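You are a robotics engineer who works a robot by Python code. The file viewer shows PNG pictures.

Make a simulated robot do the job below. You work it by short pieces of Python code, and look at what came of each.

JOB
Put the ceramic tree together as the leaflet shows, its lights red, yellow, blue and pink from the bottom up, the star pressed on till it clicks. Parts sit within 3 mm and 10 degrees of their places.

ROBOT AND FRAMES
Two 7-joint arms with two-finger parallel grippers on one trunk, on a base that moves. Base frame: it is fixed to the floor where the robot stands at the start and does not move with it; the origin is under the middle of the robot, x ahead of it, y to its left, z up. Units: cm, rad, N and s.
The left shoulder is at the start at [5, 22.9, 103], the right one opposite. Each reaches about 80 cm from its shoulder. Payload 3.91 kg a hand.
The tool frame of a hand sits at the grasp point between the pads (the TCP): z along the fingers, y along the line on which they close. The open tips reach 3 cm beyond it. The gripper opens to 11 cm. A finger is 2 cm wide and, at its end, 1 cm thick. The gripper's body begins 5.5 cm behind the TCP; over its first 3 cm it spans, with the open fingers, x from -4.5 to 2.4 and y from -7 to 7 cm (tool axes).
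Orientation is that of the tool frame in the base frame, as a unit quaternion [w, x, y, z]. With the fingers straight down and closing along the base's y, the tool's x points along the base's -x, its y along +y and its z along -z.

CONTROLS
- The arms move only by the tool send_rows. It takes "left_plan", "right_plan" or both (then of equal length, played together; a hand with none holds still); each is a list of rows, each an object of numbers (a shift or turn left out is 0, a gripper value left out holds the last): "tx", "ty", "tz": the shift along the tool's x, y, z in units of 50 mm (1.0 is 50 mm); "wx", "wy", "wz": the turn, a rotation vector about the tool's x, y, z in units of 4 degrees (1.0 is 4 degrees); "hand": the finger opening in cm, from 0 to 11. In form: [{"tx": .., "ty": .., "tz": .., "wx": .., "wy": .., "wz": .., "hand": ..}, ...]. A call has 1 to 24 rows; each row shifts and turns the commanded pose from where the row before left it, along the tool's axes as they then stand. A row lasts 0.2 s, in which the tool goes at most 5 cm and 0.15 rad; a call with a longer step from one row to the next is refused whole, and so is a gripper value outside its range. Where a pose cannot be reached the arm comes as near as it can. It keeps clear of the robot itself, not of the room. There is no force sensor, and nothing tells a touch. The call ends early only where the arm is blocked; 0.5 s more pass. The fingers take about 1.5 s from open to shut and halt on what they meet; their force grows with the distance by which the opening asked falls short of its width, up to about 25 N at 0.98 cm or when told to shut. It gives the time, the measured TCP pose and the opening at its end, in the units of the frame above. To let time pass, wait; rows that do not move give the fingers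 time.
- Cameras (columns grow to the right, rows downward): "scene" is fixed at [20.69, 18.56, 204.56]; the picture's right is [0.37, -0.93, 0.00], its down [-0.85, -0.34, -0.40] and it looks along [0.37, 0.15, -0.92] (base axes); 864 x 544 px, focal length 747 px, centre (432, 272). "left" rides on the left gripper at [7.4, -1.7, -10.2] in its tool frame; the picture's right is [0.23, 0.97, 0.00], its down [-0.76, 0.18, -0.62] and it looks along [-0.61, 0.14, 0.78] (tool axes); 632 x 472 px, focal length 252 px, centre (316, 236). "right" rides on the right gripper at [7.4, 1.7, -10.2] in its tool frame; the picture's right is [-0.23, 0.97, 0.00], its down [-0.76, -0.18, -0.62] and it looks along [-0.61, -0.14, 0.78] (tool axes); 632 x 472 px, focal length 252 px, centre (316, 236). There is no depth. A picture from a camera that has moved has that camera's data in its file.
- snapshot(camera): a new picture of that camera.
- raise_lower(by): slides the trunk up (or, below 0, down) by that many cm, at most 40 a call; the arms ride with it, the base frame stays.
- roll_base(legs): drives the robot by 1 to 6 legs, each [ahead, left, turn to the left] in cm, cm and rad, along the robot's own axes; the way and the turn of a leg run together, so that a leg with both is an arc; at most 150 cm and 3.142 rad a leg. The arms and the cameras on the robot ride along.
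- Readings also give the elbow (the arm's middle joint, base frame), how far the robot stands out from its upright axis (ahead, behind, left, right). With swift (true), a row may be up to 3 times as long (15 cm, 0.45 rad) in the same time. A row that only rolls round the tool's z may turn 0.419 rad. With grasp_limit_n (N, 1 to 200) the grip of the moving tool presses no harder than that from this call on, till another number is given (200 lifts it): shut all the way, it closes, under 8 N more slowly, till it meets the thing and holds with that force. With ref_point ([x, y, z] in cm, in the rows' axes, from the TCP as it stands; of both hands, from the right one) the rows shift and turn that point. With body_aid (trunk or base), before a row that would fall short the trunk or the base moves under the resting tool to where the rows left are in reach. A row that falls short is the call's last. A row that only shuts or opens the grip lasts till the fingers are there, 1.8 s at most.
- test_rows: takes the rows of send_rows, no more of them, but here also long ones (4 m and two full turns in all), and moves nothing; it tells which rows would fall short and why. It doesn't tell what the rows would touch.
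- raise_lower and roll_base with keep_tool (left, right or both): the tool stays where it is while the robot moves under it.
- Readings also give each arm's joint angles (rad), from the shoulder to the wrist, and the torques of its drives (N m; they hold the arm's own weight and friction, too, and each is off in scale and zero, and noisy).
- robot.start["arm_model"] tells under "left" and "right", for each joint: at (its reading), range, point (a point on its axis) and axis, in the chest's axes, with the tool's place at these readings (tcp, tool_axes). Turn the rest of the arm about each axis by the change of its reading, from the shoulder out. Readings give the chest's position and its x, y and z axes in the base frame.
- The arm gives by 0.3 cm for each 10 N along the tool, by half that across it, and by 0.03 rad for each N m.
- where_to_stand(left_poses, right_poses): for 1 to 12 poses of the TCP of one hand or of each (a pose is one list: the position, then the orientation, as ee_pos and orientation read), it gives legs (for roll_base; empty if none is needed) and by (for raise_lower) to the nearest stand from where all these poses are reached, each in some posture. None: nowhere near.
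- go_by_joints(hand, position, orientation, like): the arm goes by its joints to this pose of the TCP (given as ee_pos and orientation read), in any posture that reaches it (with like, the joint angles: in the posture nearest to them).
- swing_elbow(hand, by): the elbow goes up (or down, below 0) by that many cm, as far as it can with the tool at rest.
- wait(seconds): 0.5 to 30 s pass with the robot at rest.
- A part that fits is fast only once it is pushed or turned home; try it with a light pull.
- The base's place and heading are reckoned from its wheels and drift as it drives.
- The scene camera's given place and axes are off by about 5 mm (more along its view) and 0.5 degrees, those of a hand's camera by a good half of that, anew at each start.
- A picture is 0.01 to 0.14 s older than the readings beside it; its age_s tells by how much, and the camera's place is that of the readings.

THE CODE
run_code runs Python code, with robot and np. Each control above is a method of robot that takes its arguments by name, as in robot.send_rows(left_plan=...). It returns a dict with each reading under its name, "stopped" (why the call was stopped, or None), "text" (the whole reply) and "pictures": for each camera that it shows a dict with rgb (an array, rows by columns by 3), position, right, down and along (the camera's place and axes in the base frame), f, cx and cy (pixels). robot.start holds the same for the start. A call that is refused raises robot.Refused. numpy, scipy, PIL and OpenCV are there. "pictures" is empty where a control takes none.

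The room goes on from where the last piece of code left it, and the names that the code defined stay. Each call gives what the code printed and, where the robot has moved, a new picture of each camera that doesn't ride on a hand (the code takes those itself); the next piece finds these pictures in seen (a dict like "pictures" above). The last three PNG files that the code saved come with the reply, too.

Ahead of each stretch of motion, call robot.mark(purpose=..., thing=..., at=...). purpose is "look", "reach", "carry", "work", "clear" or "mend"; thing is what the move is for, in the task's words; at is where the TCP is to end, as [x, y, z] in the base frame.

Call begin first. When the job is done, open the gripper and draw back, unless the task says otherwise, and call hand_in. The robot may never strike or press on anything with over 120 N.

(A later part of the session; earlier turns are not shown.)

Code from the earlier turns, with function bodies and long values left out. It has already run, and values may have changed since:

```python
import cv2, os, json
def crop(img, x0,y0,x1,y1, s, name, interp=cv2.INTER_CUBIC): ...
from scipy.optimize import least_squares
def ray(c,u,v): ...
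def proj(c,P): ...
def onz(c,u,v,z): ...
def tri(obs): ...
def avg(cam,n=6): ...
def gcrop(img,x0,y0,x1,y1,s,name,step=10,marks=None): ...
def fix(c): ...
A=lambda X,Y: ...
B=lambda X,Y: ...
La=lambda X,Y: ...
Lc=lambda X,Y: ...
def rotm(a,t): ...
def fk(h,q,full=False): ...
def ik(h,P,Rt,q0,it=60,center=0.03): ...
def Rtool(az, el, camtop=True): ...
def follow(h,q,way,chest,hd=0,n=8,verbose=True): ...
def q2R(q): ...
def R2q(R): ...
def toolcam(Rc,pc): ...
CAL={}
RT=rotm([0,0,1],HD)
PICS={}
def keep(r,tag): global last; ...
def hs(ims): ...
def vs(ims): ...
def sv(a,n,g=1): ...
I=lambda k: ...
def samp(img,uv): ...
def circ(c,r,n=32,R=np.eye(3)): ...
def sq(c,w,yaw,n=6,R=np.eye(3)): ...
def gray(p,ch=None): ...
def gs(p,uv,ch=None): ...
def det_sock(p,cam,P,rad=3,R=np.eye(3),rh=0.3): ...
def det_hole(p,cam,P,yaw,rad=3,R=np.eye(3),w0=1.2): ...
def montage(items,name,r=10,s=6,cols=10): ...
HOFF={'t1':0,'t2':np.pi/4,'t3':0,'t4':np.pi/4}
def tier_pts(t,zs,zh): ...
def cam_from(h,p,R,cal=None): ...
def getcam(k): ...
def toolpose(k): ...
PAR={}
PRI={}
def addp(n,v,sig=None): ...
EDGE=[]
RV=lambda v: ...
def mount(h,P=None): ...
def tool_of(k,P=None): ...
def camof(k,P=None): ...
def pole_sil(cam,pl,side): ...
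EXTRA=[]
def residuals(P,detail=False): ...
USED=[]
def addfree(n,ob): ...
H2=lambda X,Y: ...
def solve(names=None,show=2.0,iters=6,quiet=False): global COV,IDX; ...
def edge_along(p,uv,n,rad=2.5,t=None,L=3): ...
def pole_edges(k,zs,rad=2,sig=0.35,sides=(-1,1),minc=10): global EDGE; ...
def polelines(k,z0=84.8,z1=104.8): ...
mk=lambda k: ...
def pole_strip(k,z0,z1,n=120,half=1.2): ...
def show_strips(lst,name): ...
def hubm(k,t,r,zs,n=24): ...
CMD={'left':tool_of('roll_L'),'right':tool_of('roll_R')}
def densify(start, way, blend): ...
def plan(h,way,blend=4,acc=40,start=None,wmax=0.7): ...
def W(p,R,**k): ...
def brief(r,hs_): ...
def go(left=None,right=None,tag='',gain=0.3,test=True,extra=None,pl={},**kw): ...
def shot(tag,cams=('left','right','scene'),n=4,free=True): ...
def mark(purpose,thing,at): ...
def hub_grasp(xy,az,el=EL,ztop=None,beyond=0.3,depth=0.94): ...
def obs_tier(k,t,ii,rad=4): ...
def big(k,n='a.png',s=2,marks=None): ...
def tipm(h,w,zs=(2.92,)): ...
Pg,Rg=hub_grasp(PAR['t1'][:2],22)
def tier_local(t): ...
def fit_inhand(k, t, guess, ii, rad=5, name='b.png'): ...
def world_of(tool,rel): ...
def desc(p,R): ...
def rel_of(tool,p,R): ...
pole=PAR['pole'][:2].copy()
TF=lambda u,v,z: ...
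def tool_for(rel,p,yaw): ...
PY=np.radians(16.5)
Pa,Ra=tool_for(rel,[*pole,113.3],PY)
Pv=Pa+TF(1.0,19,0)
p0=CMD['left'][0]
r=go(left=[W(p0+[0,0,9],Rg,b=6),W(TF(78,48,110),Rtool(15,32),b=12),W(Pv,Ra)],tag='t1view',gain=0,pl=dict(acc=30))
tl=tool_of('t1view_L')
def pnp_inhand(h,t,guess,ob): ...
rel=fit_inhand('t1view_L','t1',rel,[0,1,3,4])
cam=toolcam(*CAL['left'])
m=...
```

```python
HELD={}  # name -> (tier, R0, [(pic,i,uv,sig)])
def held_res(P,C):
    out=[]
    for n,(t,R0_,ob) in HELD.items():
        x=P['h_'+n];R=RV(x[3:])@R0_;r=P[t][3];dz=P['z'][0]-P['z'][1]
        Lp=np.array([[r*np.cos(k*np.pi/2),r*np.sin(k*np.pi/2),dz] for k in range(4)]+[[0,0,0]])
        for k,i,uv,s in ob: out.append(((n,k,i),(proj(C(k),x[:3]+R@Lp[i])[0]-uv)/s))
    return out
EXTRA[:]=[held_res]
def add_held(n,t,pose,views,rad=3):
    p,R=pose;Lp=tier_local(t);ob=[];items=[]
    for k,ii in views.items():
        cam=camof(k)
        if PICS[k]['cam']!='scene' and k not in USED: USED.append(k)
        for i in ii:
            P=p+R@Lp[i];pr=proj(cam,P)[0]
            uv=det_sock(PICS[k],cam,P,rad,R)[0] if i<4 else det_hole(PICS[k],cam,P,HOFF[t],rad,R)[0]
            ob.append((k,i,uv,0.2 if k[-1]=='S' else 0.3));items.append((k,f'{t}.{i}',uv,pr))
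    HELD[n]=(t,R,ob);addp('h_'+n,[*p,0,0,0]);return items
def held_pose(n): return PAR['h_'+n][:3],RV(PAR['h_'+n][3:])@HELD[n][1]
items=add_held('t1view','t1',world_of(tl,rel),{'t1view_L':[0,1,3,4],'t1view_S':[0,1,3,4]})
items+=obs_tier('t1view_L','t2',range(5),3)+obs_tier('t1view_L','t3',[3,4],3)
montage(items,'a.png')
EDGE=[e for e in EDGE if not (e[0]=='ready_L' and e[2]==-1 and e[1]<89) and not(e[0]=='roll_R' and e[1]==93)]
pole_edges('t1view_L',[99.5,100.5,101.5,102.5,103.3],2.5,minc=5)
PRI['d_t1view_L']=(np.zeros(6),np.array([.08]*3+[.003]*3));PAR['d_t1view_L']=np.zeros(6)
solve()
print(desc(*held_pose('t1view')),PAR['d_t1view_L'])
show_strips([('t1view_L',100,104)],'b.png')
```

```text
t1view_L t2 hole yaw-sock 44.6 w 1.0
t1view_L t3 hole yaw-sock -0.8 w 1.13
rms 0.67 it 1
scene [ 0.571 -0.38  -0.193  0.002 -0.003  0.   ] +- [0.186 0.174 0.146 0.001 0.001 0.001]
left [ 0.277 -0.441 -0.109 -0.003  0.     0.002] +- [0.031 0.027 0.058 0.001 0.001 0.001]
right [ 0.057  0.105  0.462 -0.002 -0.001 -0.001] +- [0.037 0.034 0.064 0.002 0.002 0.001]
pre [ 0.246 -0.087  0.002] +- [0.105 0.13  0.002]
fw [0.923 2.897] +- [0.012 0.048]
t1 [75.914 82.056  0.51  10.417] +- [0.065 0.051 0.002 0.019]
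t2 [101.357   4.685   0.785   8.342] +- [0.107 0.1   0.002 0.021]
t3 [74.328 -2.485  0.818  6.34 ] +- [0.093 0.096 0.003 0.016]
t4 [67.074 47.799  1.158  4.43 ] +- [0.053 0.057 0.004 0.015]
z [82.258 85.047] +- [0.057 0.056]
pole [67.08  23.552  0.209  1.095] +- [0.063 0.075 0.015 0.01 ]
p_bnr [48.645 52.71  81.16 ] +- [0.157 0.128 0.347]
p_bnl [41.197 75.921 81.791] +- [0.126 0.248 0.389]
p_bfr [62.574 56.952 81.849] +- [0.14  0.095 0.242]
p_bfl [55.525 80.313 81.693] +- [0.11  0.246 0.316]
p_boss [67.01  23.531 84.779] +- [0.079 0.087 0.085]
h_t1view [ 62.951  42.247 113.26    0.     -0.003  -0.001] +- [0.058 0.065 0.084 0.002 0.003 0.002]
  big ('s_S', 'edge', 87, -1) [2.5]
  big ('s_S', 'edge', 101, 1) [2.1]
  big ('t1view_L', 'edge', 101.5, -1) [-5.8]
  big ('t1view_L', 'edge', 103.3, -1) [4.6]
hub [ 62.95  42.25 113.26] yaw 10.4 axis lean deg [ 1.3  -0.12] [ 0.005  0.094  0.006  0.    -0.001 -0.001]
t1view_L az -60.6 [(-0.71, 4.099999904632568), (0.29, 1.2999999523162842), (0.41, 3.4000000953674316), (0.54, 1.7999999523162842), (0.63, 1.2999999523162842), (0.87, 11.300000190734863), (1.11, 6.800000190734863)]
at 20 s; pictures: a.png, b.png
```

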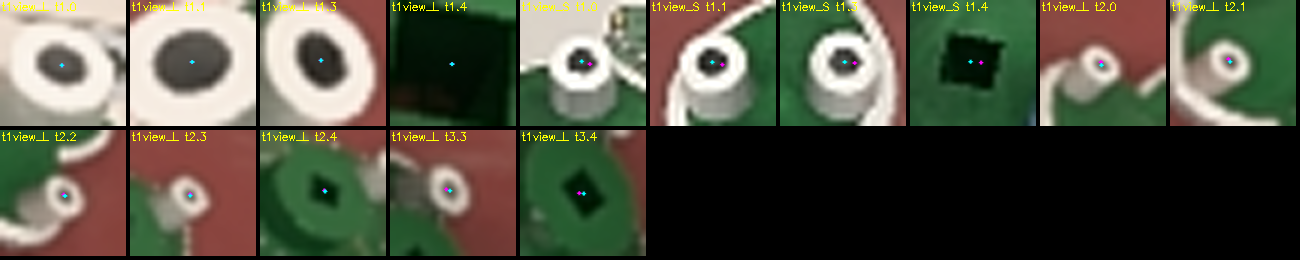

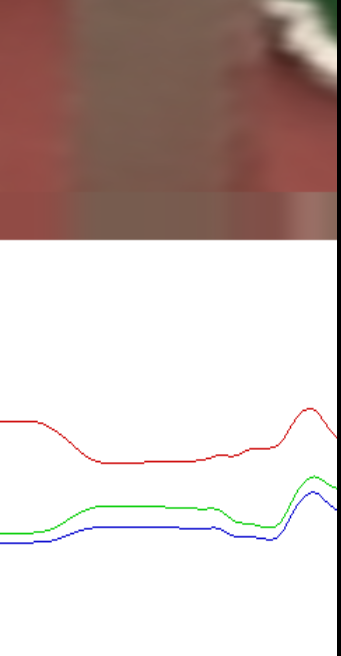

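```python
np.set_printoptions(linewidth=200)
g=I('t1view_L').astype(float)[...,2]
print(g[261:279,479:496].astype(int))
def topview(k,z,half=1.3,n=390,c=None):
    c=PAR['pole'][:2] if c is None else c
    s=np.linspace(half,-half,n);X,Y=np.meshgrid(s,s,indexing='ij')
    P=np.stack([X,Y,0*X],-1)@rotm([0,0,1],np.radians(15)).T+[*c,z]
    p=PICS[k]
    if 'rgbf' not in p: p['rgbf']=cv2.resize(p['rgb'].astype(np.float32),None,fx=4,fy=4,interpolation=cv2.INTER_CUBIC)
    v=samp(p['rgbf'],(proj(camof(k),P.reshape(-1,3)).reshape(n,n,2)+.5)*4-.5).clip(0,255).astype(np.uint8).copy()
    for a in (-0.56,0.56):
        j=int((half-a)/2/half*(n-1));v[j,::4]=(0,255,255);v[::4,j]=(0,255,255)
    return v
sv(vs([hs([topview('t1view_L',105.5),topview('s_S',105.5),topview('s_S',85.05)]),hs([topview('ready_L',85.05),topview('roll_R',85.05)])]),'a.png')
```

```text
[[ 58  59  61  63  64  64  64  64  64  64  63  61  61  60  62  62  62]
 [ 59  59  60  62  64  64  64  64  65  64  64  62  60  60  60  60  60]
 [ 61  62  66  85  70  68  70  68  68  70  66  64  60  64  68  72  74]
 [ 73  80  95 144 111  80  82  80  80  87  86  90  88  99 110 118 122]
 [ 82  83  92 143 167  99  73  74  76  96 108 123 124 122 122 122 118]
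 [ 84  84  83 117 177 102  78 101 112 118 121 121 119 114 113 113 112]
 [ 82  82  78 112 194 109  81  94 106 111 110 110 109 108 108 107 106]
 [ 81  82  78 112 198 110  79  90 102 106 104 102 102 102 104 102 107]
 [ 81  82  78 109 194 117  77  83  92  98 100  98  96  98 100 100 101]
 [ 82  82  78 104 182 150  86  77  82  88  98  96  94  93  94  95  96]
 [ 81  82  82  82 117 160  94  71  74  77  88  92  88  86  88  86  86]
 [ 83  83  83  78 113 204 112  72  74  74  79  83  84  85  84  77  70]
 [ 83  84  84  79 115 210 120  83  86  90  87  83  81  76  64  48  44]
 [ 84  85  84  81 114 200 131 105 108 102  88  80  77  76  68  44  36]
 [ 86  87  86  84  89 114 100 100 108 100  96 101 100  98  88  50  38]
 [ 84  90  92  92  94  93  95  96  98  96  97  92  84  76  58  38  36]
 [ 86  89  89  93  93  87  77  64  55  49  50  49  47  46  51  42  39]
 [115 112  68  54  48  45  40  33  31  30  34  36  38  38  45  49  55]]
at 20 s; pictures: a.png
```

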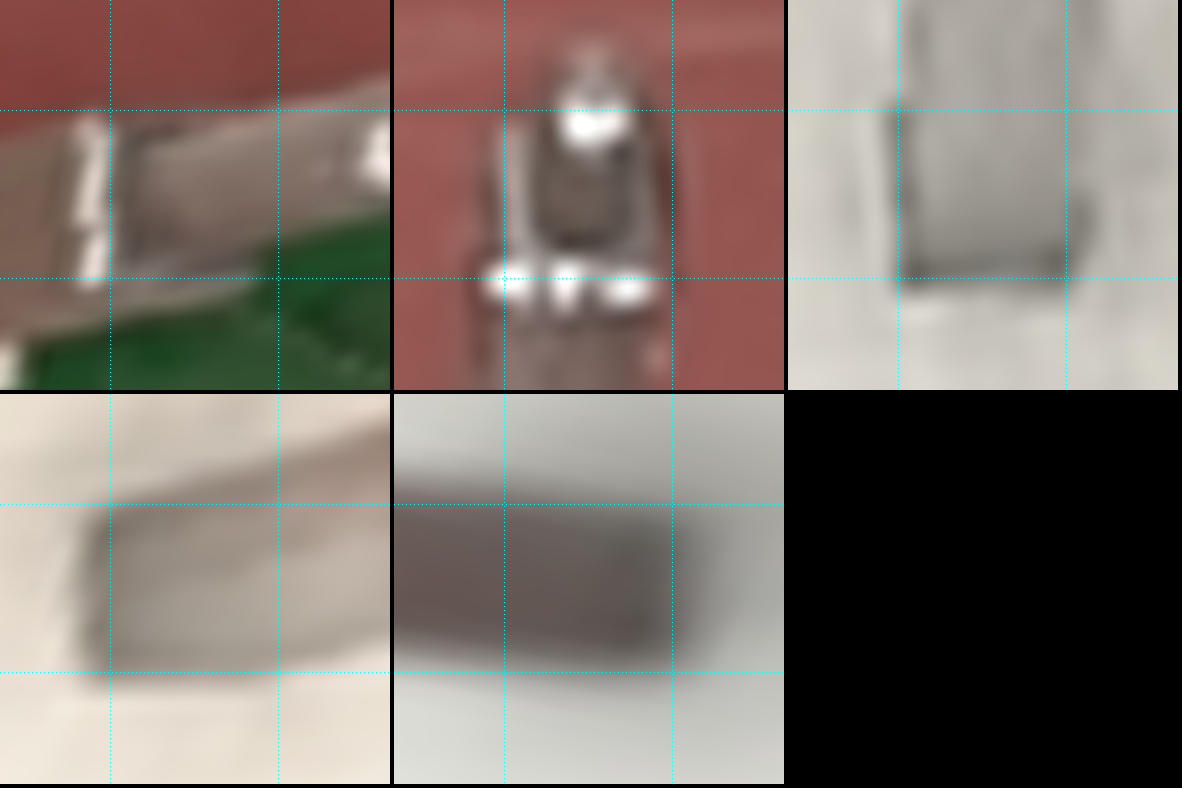

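```python
PY=np.radians(14.5)
def cmd_for(h,cur,tgt):
    # rigid correction that takes the held part from pose cur to pose tgt, applied to the commanded tool pose
    D=tgt[1]@cur[1].T;p,R=CMD[h]
    return tgt[0]+D@(p-cur[0]),D@R
pole=PAR['pole'][:2].copy()
cur=held_pose('t1view')
P1,R1=cmd_for('left',cur,(np.array([*pole,113.05]),rotm([0,0,1],PY)))
r=go(left=[W(P1,R1,v=18)],tag='t1over',gain=0,pl=dict(acc=30))
shot('t1over',free=False)
tl=tool_of('t1over_L')
rel=fit_inhand('t1over_L','t1',rel,[0,1,3,4],name=None);print(desc(*world_of(tl,rel)),pole)
_=big('t1over_L');_=gcrop(I('t1over_R'),170,0,440,140,5,'b.png')
```

```text
9 rows t=22.5 left pos [ 64.94  22.9  114.53] off [ 0.07 -0.1   0.01] rot [0.003 0.005 0.   ] w 4.15 q [ 2.13  0.3  -1.35  1.96 -1.96  1.75  1.54] elbow [44.57, 48.16, 119.78] chestz 103.35 
in hand [-0.286  0.001  2.556] res [ 0.1  0.  -0.   0.  -0.  -0.  -0.  -0. ]
hub [ 66.9   23.36 112.94] yaw 14.2 axis lean deg [ 0.05 -0.09] [67.08  23.552]
at 22 s; pictures: scene, a.png, b.png
```

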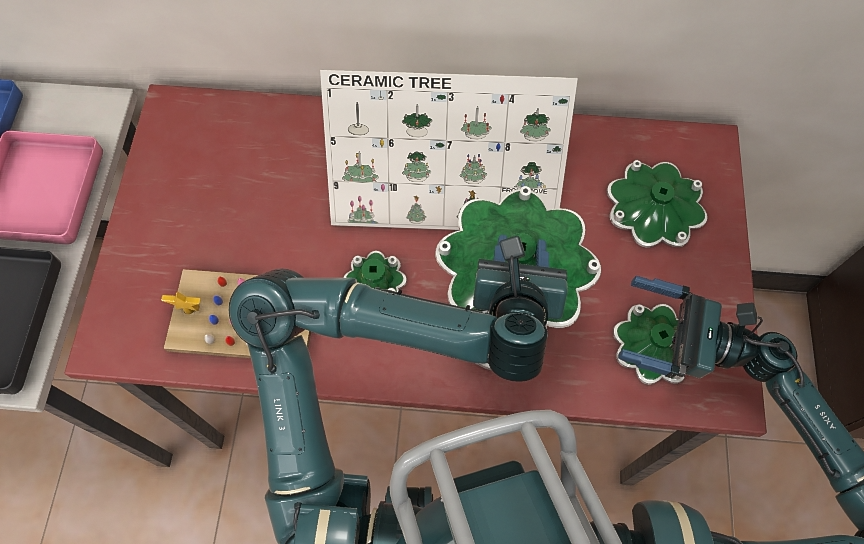

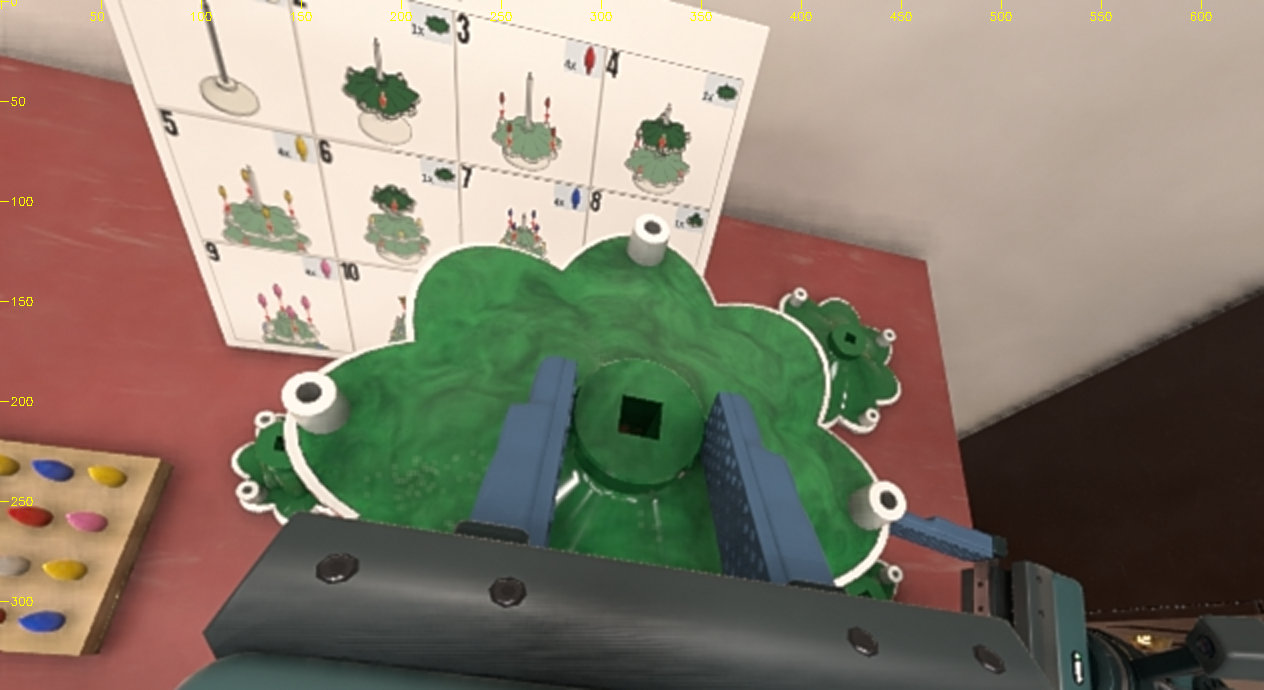

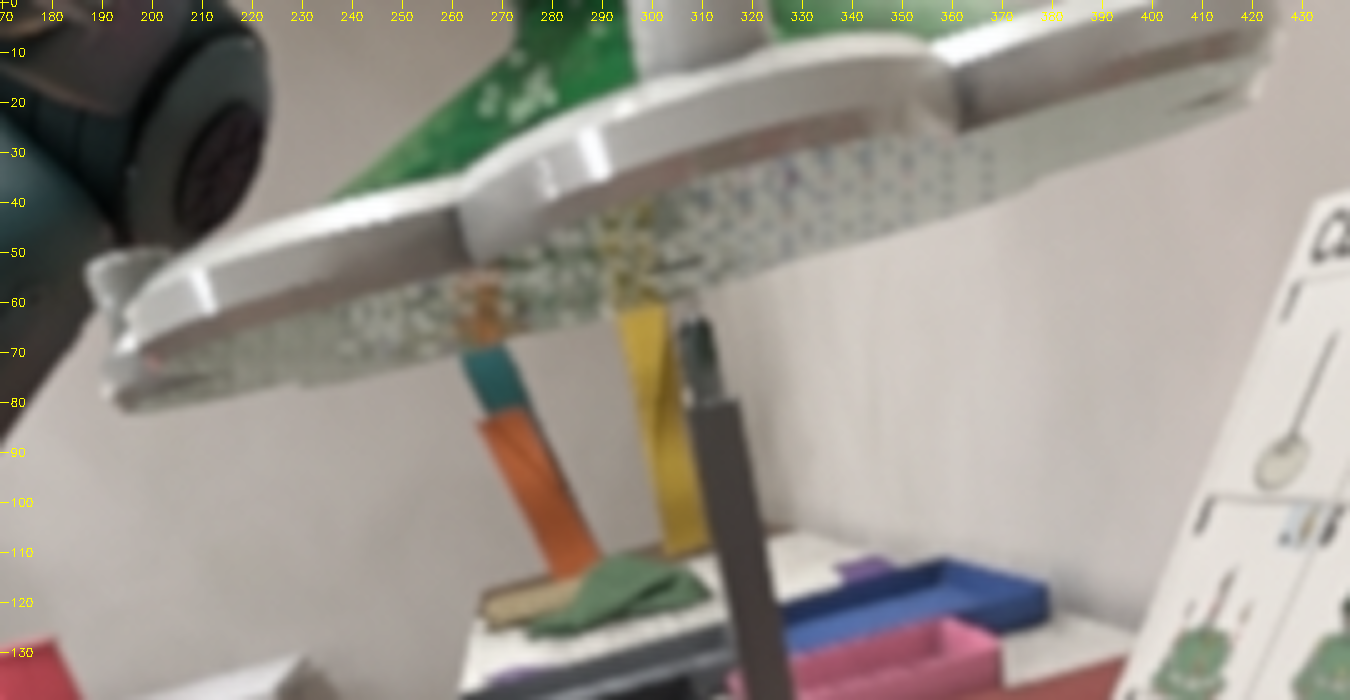

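```python
items=add_held('t1over','t1',world_of(tl,rel),{'t1over_L':[0,1,3,4],'t1over_S':[0,1,3]})
items+=obs_tier('t1over_L','t2',[0,2,3,4],3)+obs_tier('t1over_L','t4',[0,1],3)
montage(items,'a.png')
EDGE=[e for e in EDGE if not (e[0]=='t1view_L' and e[2]==-1)]
PRI['d_t1over_L']=(np.zeros(6),np.array([.08]*3+[.003]*3));PAR['d_t1over_L']=np.zeros(6)
PRI['pole']=(np.array([67,23.6,PY,1.1]),np.array([5,5,.01,.05]))
solve(quiet=True)
cur=held_pose('t1over');print(desc(*cur),PAR['d_t1over_L'],'pole',PAR['pole'])
Jd=np.zeros((2,len(COV)));Jd[0,IDX['h_t1over'].start]=Jd[1,IDX['h_t1over'].start+1]=1;Jd[0,IDX['pole'].start]=Jd[1,IDX['pole'].start+1]=-1
print('sd',np.sqrt(np.diag(Jd@COV@Jd.T)))
print(last['right_ee_pos'],PICS['roll_R']['state']['right_ee_pos'])
cam=camof('roll_R')
m=[(*u,(255,0,255)) for u in proj(cam,circ(cur[0]-5*cur[1][:,2],0.85,4,cur[1]@rotm([0,0,1],np.pi/4)))]+[(*u,(0,255,255)) for u in proj(cam,[[*PAR['pole'][:2],z] for z in (103,105.4,107,108)])]
sv(gcrop(avg('right',16)['rgb'],280,35,335,105,14,None,5,m),'b.png')
```

```text
t1over_L t2 hole yaw-sock 46.7 w 1.1
rms 0.52 it 1
  big ('s_S', 'edge', 87, -1) [2.3]
  big ('s_S', 'edge', 99, 1) [2.1]
  big ('s_S', 'edge', 101, 1) [2.4]
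hub [ 66.94  23.45 112.98] yaw 14.2 axis lean deg [ 0.04 -0.08] [ 0.031  0.086  0.053 -0.    -0.    -0.001] pole [67.085 23.493  0.243  1.086]
sd [0.045 0.03 ]
[68.94, 2.72, 99.52] [68.85, 2.7, 99.52]
at 22 s; pictures: a.png, b.png
```

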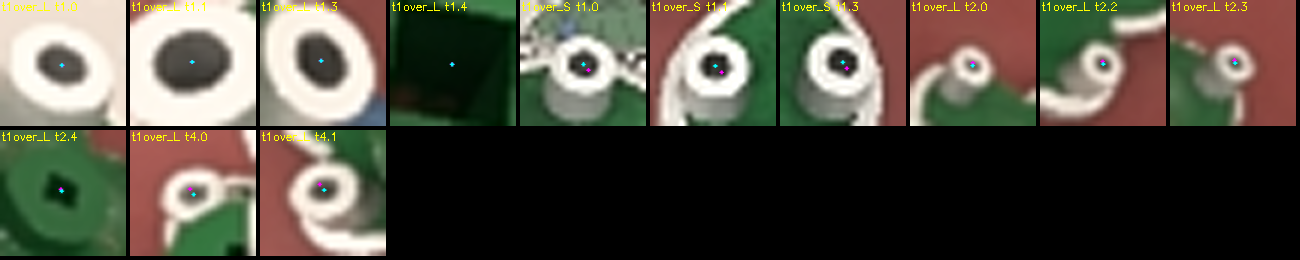

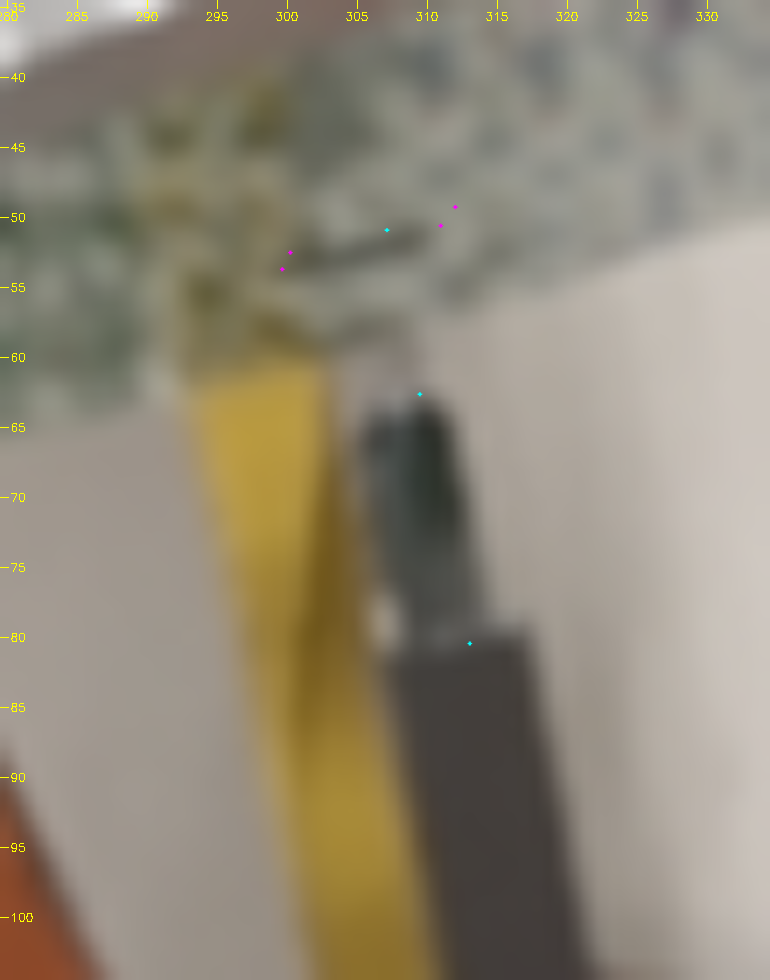

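```python
pole=PAR['pole'][:2].copy();PY=np.radians(14.3)
P1,R1=cmd_for('left',cur,(np.array([*pole,112.7]),rotm([0,0,1],PY)))
r=go(left=[W(P1,R1,v=3,b=0.2),W(P1-[0,0,1.95],R1,v=4)],tag='t1pin',gain=0)
def check_held(tag,t,views,extra=(),show=False):
    global rel
    h='left' if tag+'_L' in views else 'right';k=tag+'_'+h[0].upper()
    tl=tool_of(k);rel=fit_inhand(k,t,rel,views[k],name=None);print('by reading:',desc(*world_of(tl,rel)))
    items=add_held(tag,t,world_of(tl,rel),views)
    for tt,ii in extra: items+=obs_tier(k,tt,ii,3)
    PRI['d_'+k]=(np.zeros(6),np.array([.08]*3+[.003]*3));PAR['d_'+k]=np.zeros(6)
    solve(names=['d_'+k,'h_'+tag],quiet=True,show=2.6)
    cur=held_pose(tag);print('by pictures:',desc(*cur),'off pole',(cur[0][:2]-PAR['pole'][:2]).round(2),'torques',last[h+'_joint torques'])
    if show: montage(items,'c.png')
    return cur
shot('t1pin',free=False)
cur=check_held('t1pin','t1',{'t1pin_L':[0,1,3,4],'t1pin_S':[0,1,3]},[('t2',[0,2,3,4]),('t4',[1])],True)
m=[(*u,(255,0,255)) for u in proj(cam,circ(cur[0]-5*cur[1][:,2],0.85,4,cur[1]@rotm([0,0,1],np.pi/4)))]+[(*u,(0,255,255)) for u in proj(cam,[[*PAR['pole'][:2],z] for z in (103,105.4,107,108)])]
sv(gcrop(I('t1pin_R'),270,45,355,115,12,None,5,m),'b.png')
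```

```text
4 rows t=23.7 left pos [ 65.21  22.99 112.3 ] off [ 0.19 -0.05  0.01] rot [ 0.     0.005 -0.   ] w 4.15 q [ 2.09  0.3  -1.39  2.   -2.    1.74  1.59] elbow [45.09, 48.44, 118.84] chestz 103.35 
in hand [-0.299  0.001  2.57 ] res [ 0.1  0.  -0.   0.  -0.  -0.  -0.  -0. ]
by reading: hub [ 67.15  23.49 110.71] yaw 14.4 axis lean deg [-0.02  0.12]
t1pin_L t2 hole yaw-sock 46.9 w 1.06
rms 0.51 it 1
by pictures: hub [ 67.17  23.55 110.74] yaw 14.4 axis lean deg [-0.11  0.12] off pole [0.09 0.06] torques [12.62, 2.12, 6.52, -2.98, -1.89, -0.01, -0.03]
at 24 s; pictures: scene, c.png, b.png
```

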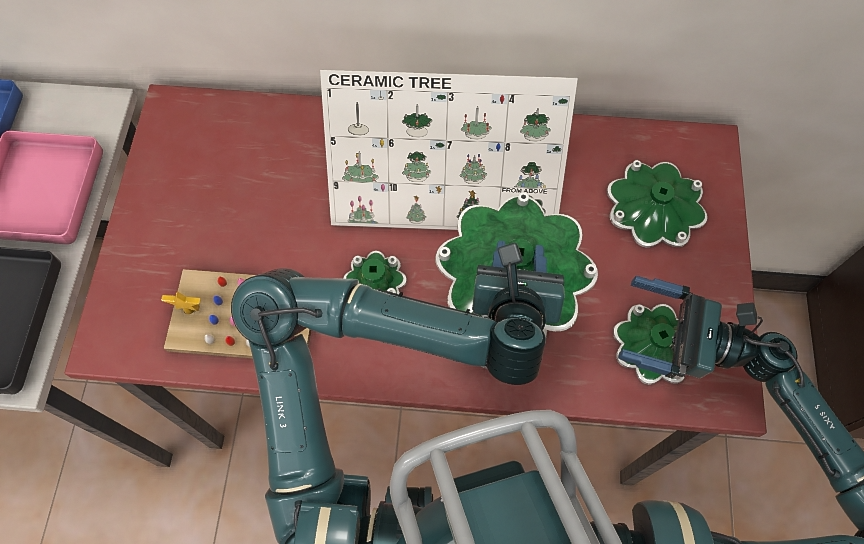

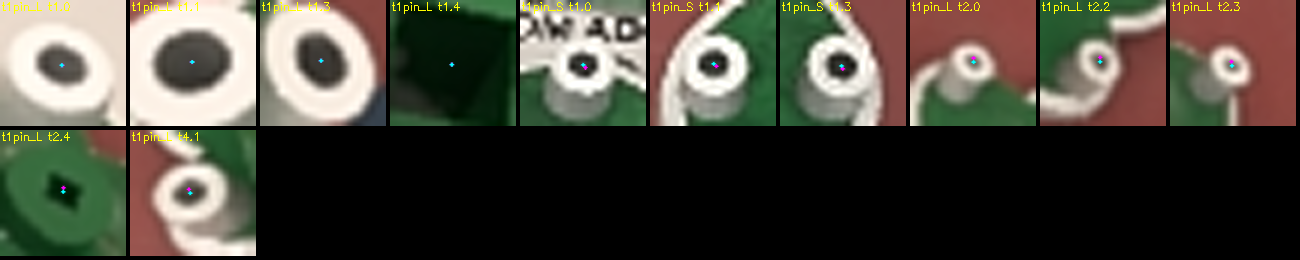

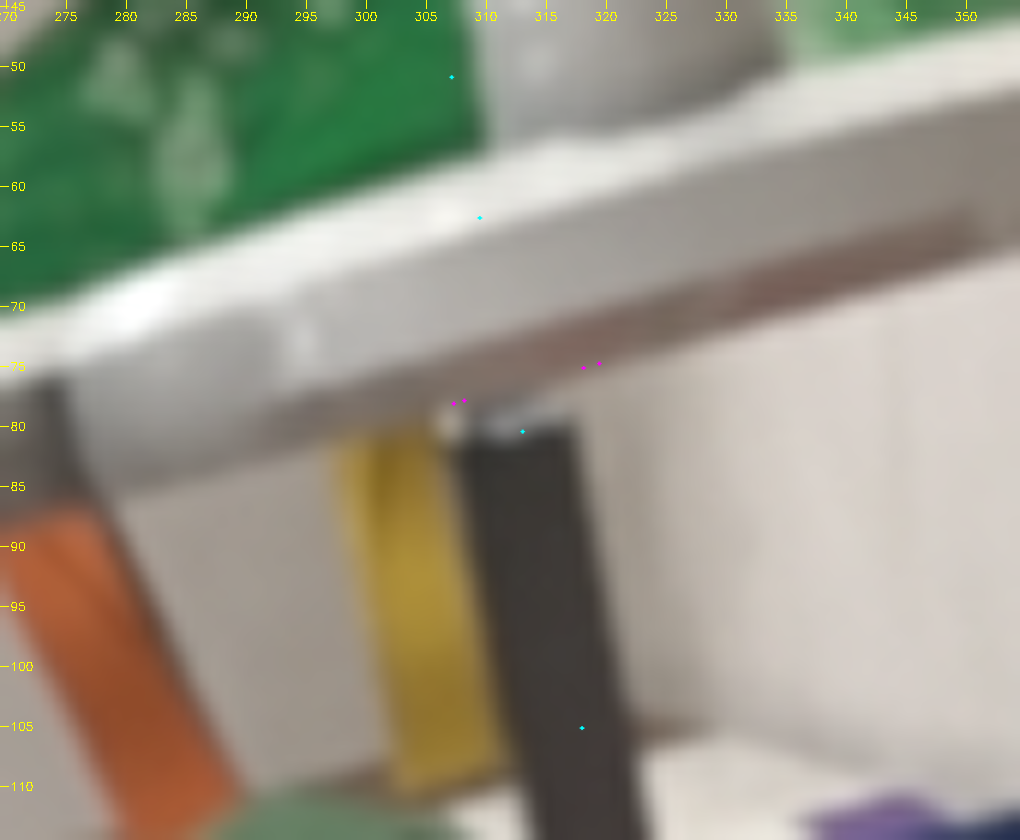

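```python
P1,R1=cmd_for('left',cur,(np.array([pole[0]+0.01,pole[1]+0.01,cur[0][2]-0.1]),rotm([0,0,1],PY)))
r=go(left=[W(P1,R1,v=1.5,b=0.05),W(P1-[0,0,0.75],R1,v=2)],tag='t1sh',gain=0)
shot('t1sh',free=False)
cur=check_held('t1sh','t1',{'t1sh_L':[0,1,3,4],'t1sh_S':[0,1,3]},[('t2',[0,2,3,4]),('t4',[1])])
_=big('t1sh_R')
```

```text
3 rows t=24.7 left pos [ 65.08  22.85 111.52] off [ 0.14 -0.14  0.08] rot [-0.003  0.002  0.003] w 4.15 q [ 2.08  0.3  -1.4   2.02 -2.02  1.74  1.61] elbow [45.09, 48.4, 118.61] chestz 103.35 
in hand [-0.3    0.001  2.569] res [ 0.1  0.  -0.   0.  -0.  -0.  -0.  -0. ]
by reading: hub [ 66.99  23.34 109.9 ] yaw 14.4 axis lean deg [-0.1   0.15]
t1sh_L t2 hole yaw-sock 45.7 w 1.07
rms 0.5 it 1
by pictures: hub [ 67.02  23.5  109.89] yaw 14.4 axis lean deg [-0.07  0.16] off pole [-0.06  0.01] torques [12.41, 1.58, 6.55, -2.64, -1.97, 0.07, -0.05]
at 25 s; pictures: scene, a.png
```

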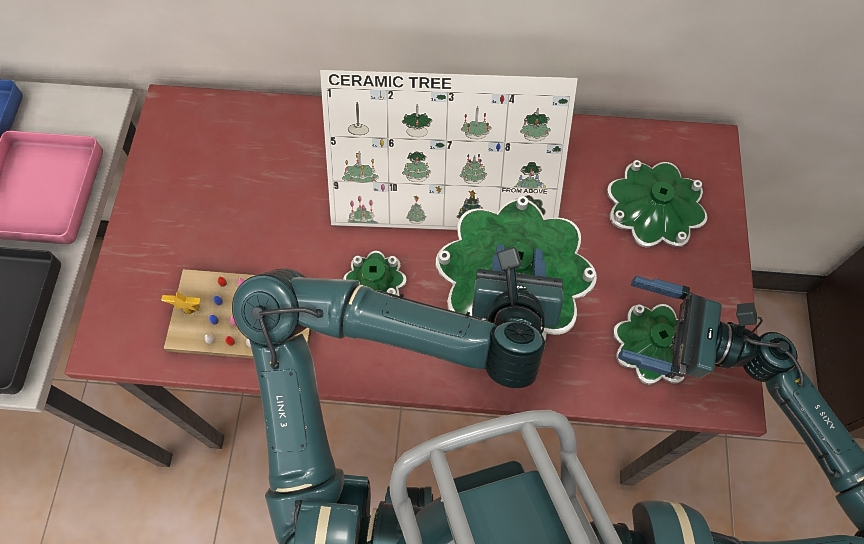

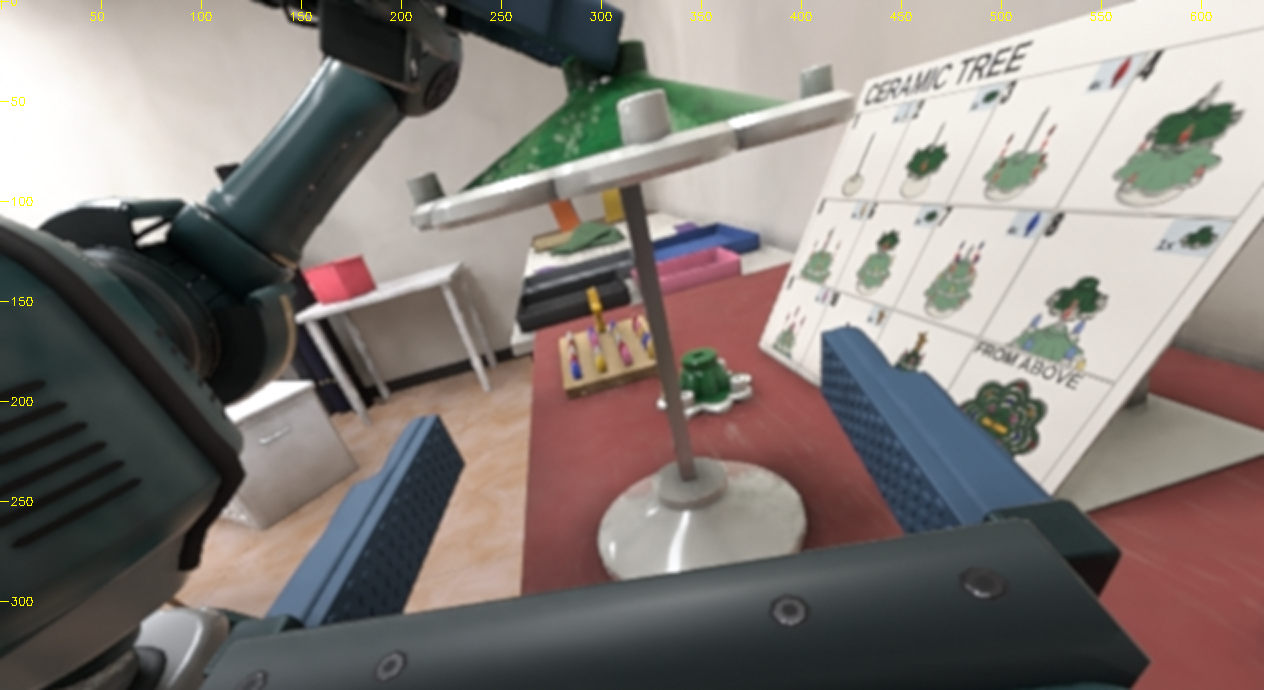

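```python
p0,R0c=CMD['left'];p0=p0+[0.03,0,0]
r=go(left=[W(p0-[0,0,cur[0][2]-90.8],R0c,v=8,b=0),W(p0-[0,0,cur[0][2]-89.85],R0c,v=2)],tag='t1down',gain=0,pl=dict(acc=15))
shot('t1down',free=False)
cur=check_held('t1down','t1',{'t1down_L':[0,1,3],'t1down_S':[0,1,3]} if 0 else {'t1down_L':[0,1,3]},[]) if 0 else None
_=big('t1down_R','b.png');_=big('t1down_L');print(r['left_joint torques'])
```

```text
17 rows t=28.5 left pos [64.93 22.81 91.67] off [-0.04 -0.18  0.27] rot [-0.001  0.001  0.004] w 4.15 q [ 1.77  0.24 -1.8   2.21 -2.48  1.7   1.97] elbow [49.4, 47.88, 109.03] chestz 103.33 
[11.75, 0.08, 5.76, 0.9, -1.36, 0.0, -0.02]
at 29 s; pictures: scene, b.png, a.png
```

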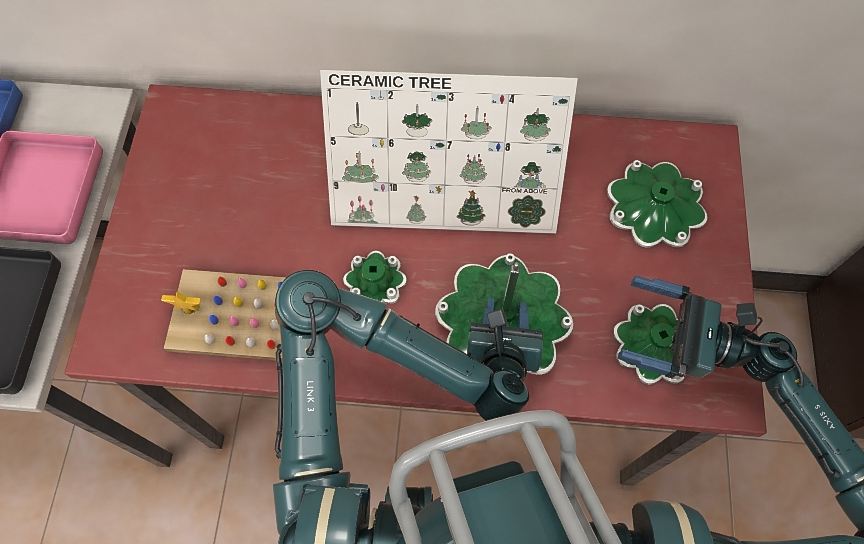

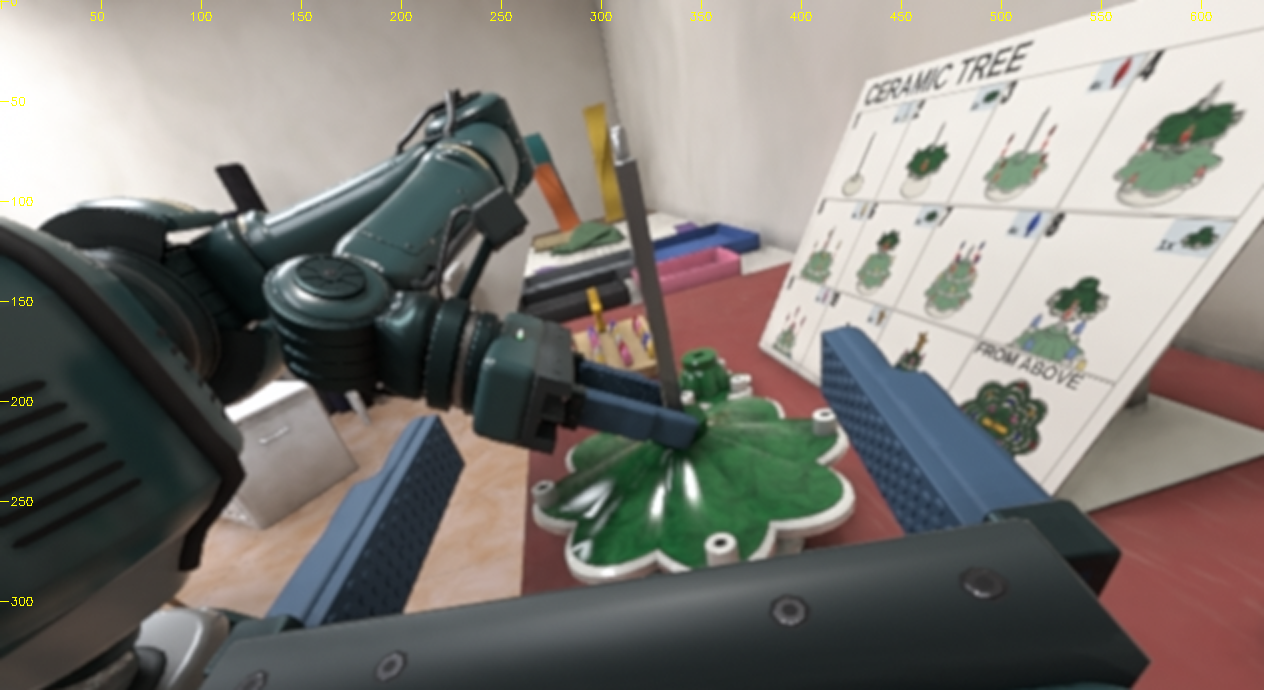

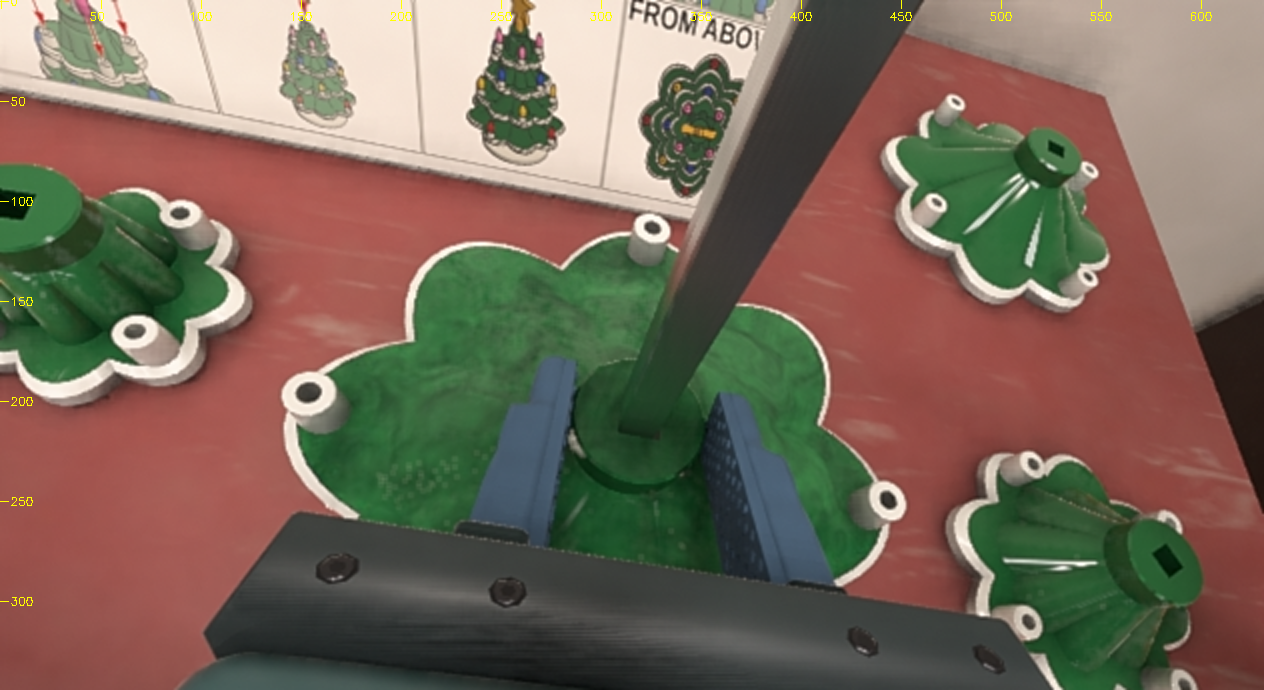

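```python
tl=tool_of('t1down_L')
items=add_held('t1down','t1',world_of(tl,rel),{'t1down_L':[0,1,3],'t1down_S':[0,1,3]})
items+=obs_tier('t1down_L','t2',range(5),4)+obs_tier('t1down_L','t4',[2,3],4)+obs_tier('t1down_L','t3',[0,1,4],4)
montage(items,'c.png',r=14,s=4)
pole_edges('t1down_L',[93.5,94.5,95.5,96.5],3,minc=8,sig=0.6)
solve(quiet=True);print(desc(*held_pose('t1down')),PAR['pole'],PAR['left'],PAR['z'],PAR['d_t1down_L'])
show_strips([('t1down_L',94,97),('t1down_L',92,94)],'b.png')
sv(vs([hs([gcrop(I('t1over_L'),0,215,90,330,6,None),gcrop(I('t1view_L'),0,240,140,345,6,None)]),hs([gcrop(I('ready_L'),0,200,270,345,5,None)])]),'a.png')
```

```text
t1down_L t2 hole yaw-sock 46.5 w 1.13
t1down_L t3 hole yaw-sock -0.3 w 1.22
rms 0.52 it 1
  big ('s_S', 'edge', 87, -1) [2.]
  big ('s_S', 'edge', 99, 1) [2.6]
  big ('s_S', 'edge', 101, 1) [3.]
hub [66.97 23.43 89.98] yaw 14.4 axis lean deg [-0.16  0.15] [67.015 23.459  0.249  1.111] [ 0.283 -0.442 -0.101 -0.004 -0.     0.002] [82.205 84.997] [ 0.09   0.006 -0.002  0.001  0.001  0.001]
t1down_L az -2.6 [(-1.14, 5.699999809265137), (-1.05, 8.899999618530273), (-0.96, 20.600000381469727), (-0.87, 4.400000095367432), (-0.75, 4.400000095367432), (-0.68, 16.0), (-0.57, 14.699999809265137), (-0.44, 29.799999237060547), (-0.36, 14.5), (0.68, 6.300000190734863), (0.75, 54.099998474121094), (0.83, 5.199999809265137)]
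t1down_L az -2.6 [(-1.17, 5.5), (-1.09, 4.099999904632568), (-0.89, 5.800000190734863), (-0.76, 4.599999904632568), (-0.68, 23.799999237060547), (-0.59, 2.9000000953674316), (-0.42, 3.9000000953674316), (-0.35, 10.0), (0.68, 5.400000095367432), (0.76, 34.900001525878906), (0.84, 5.599999904632568)]
at 29 s; pictures: c.png, b.png, a.png
```

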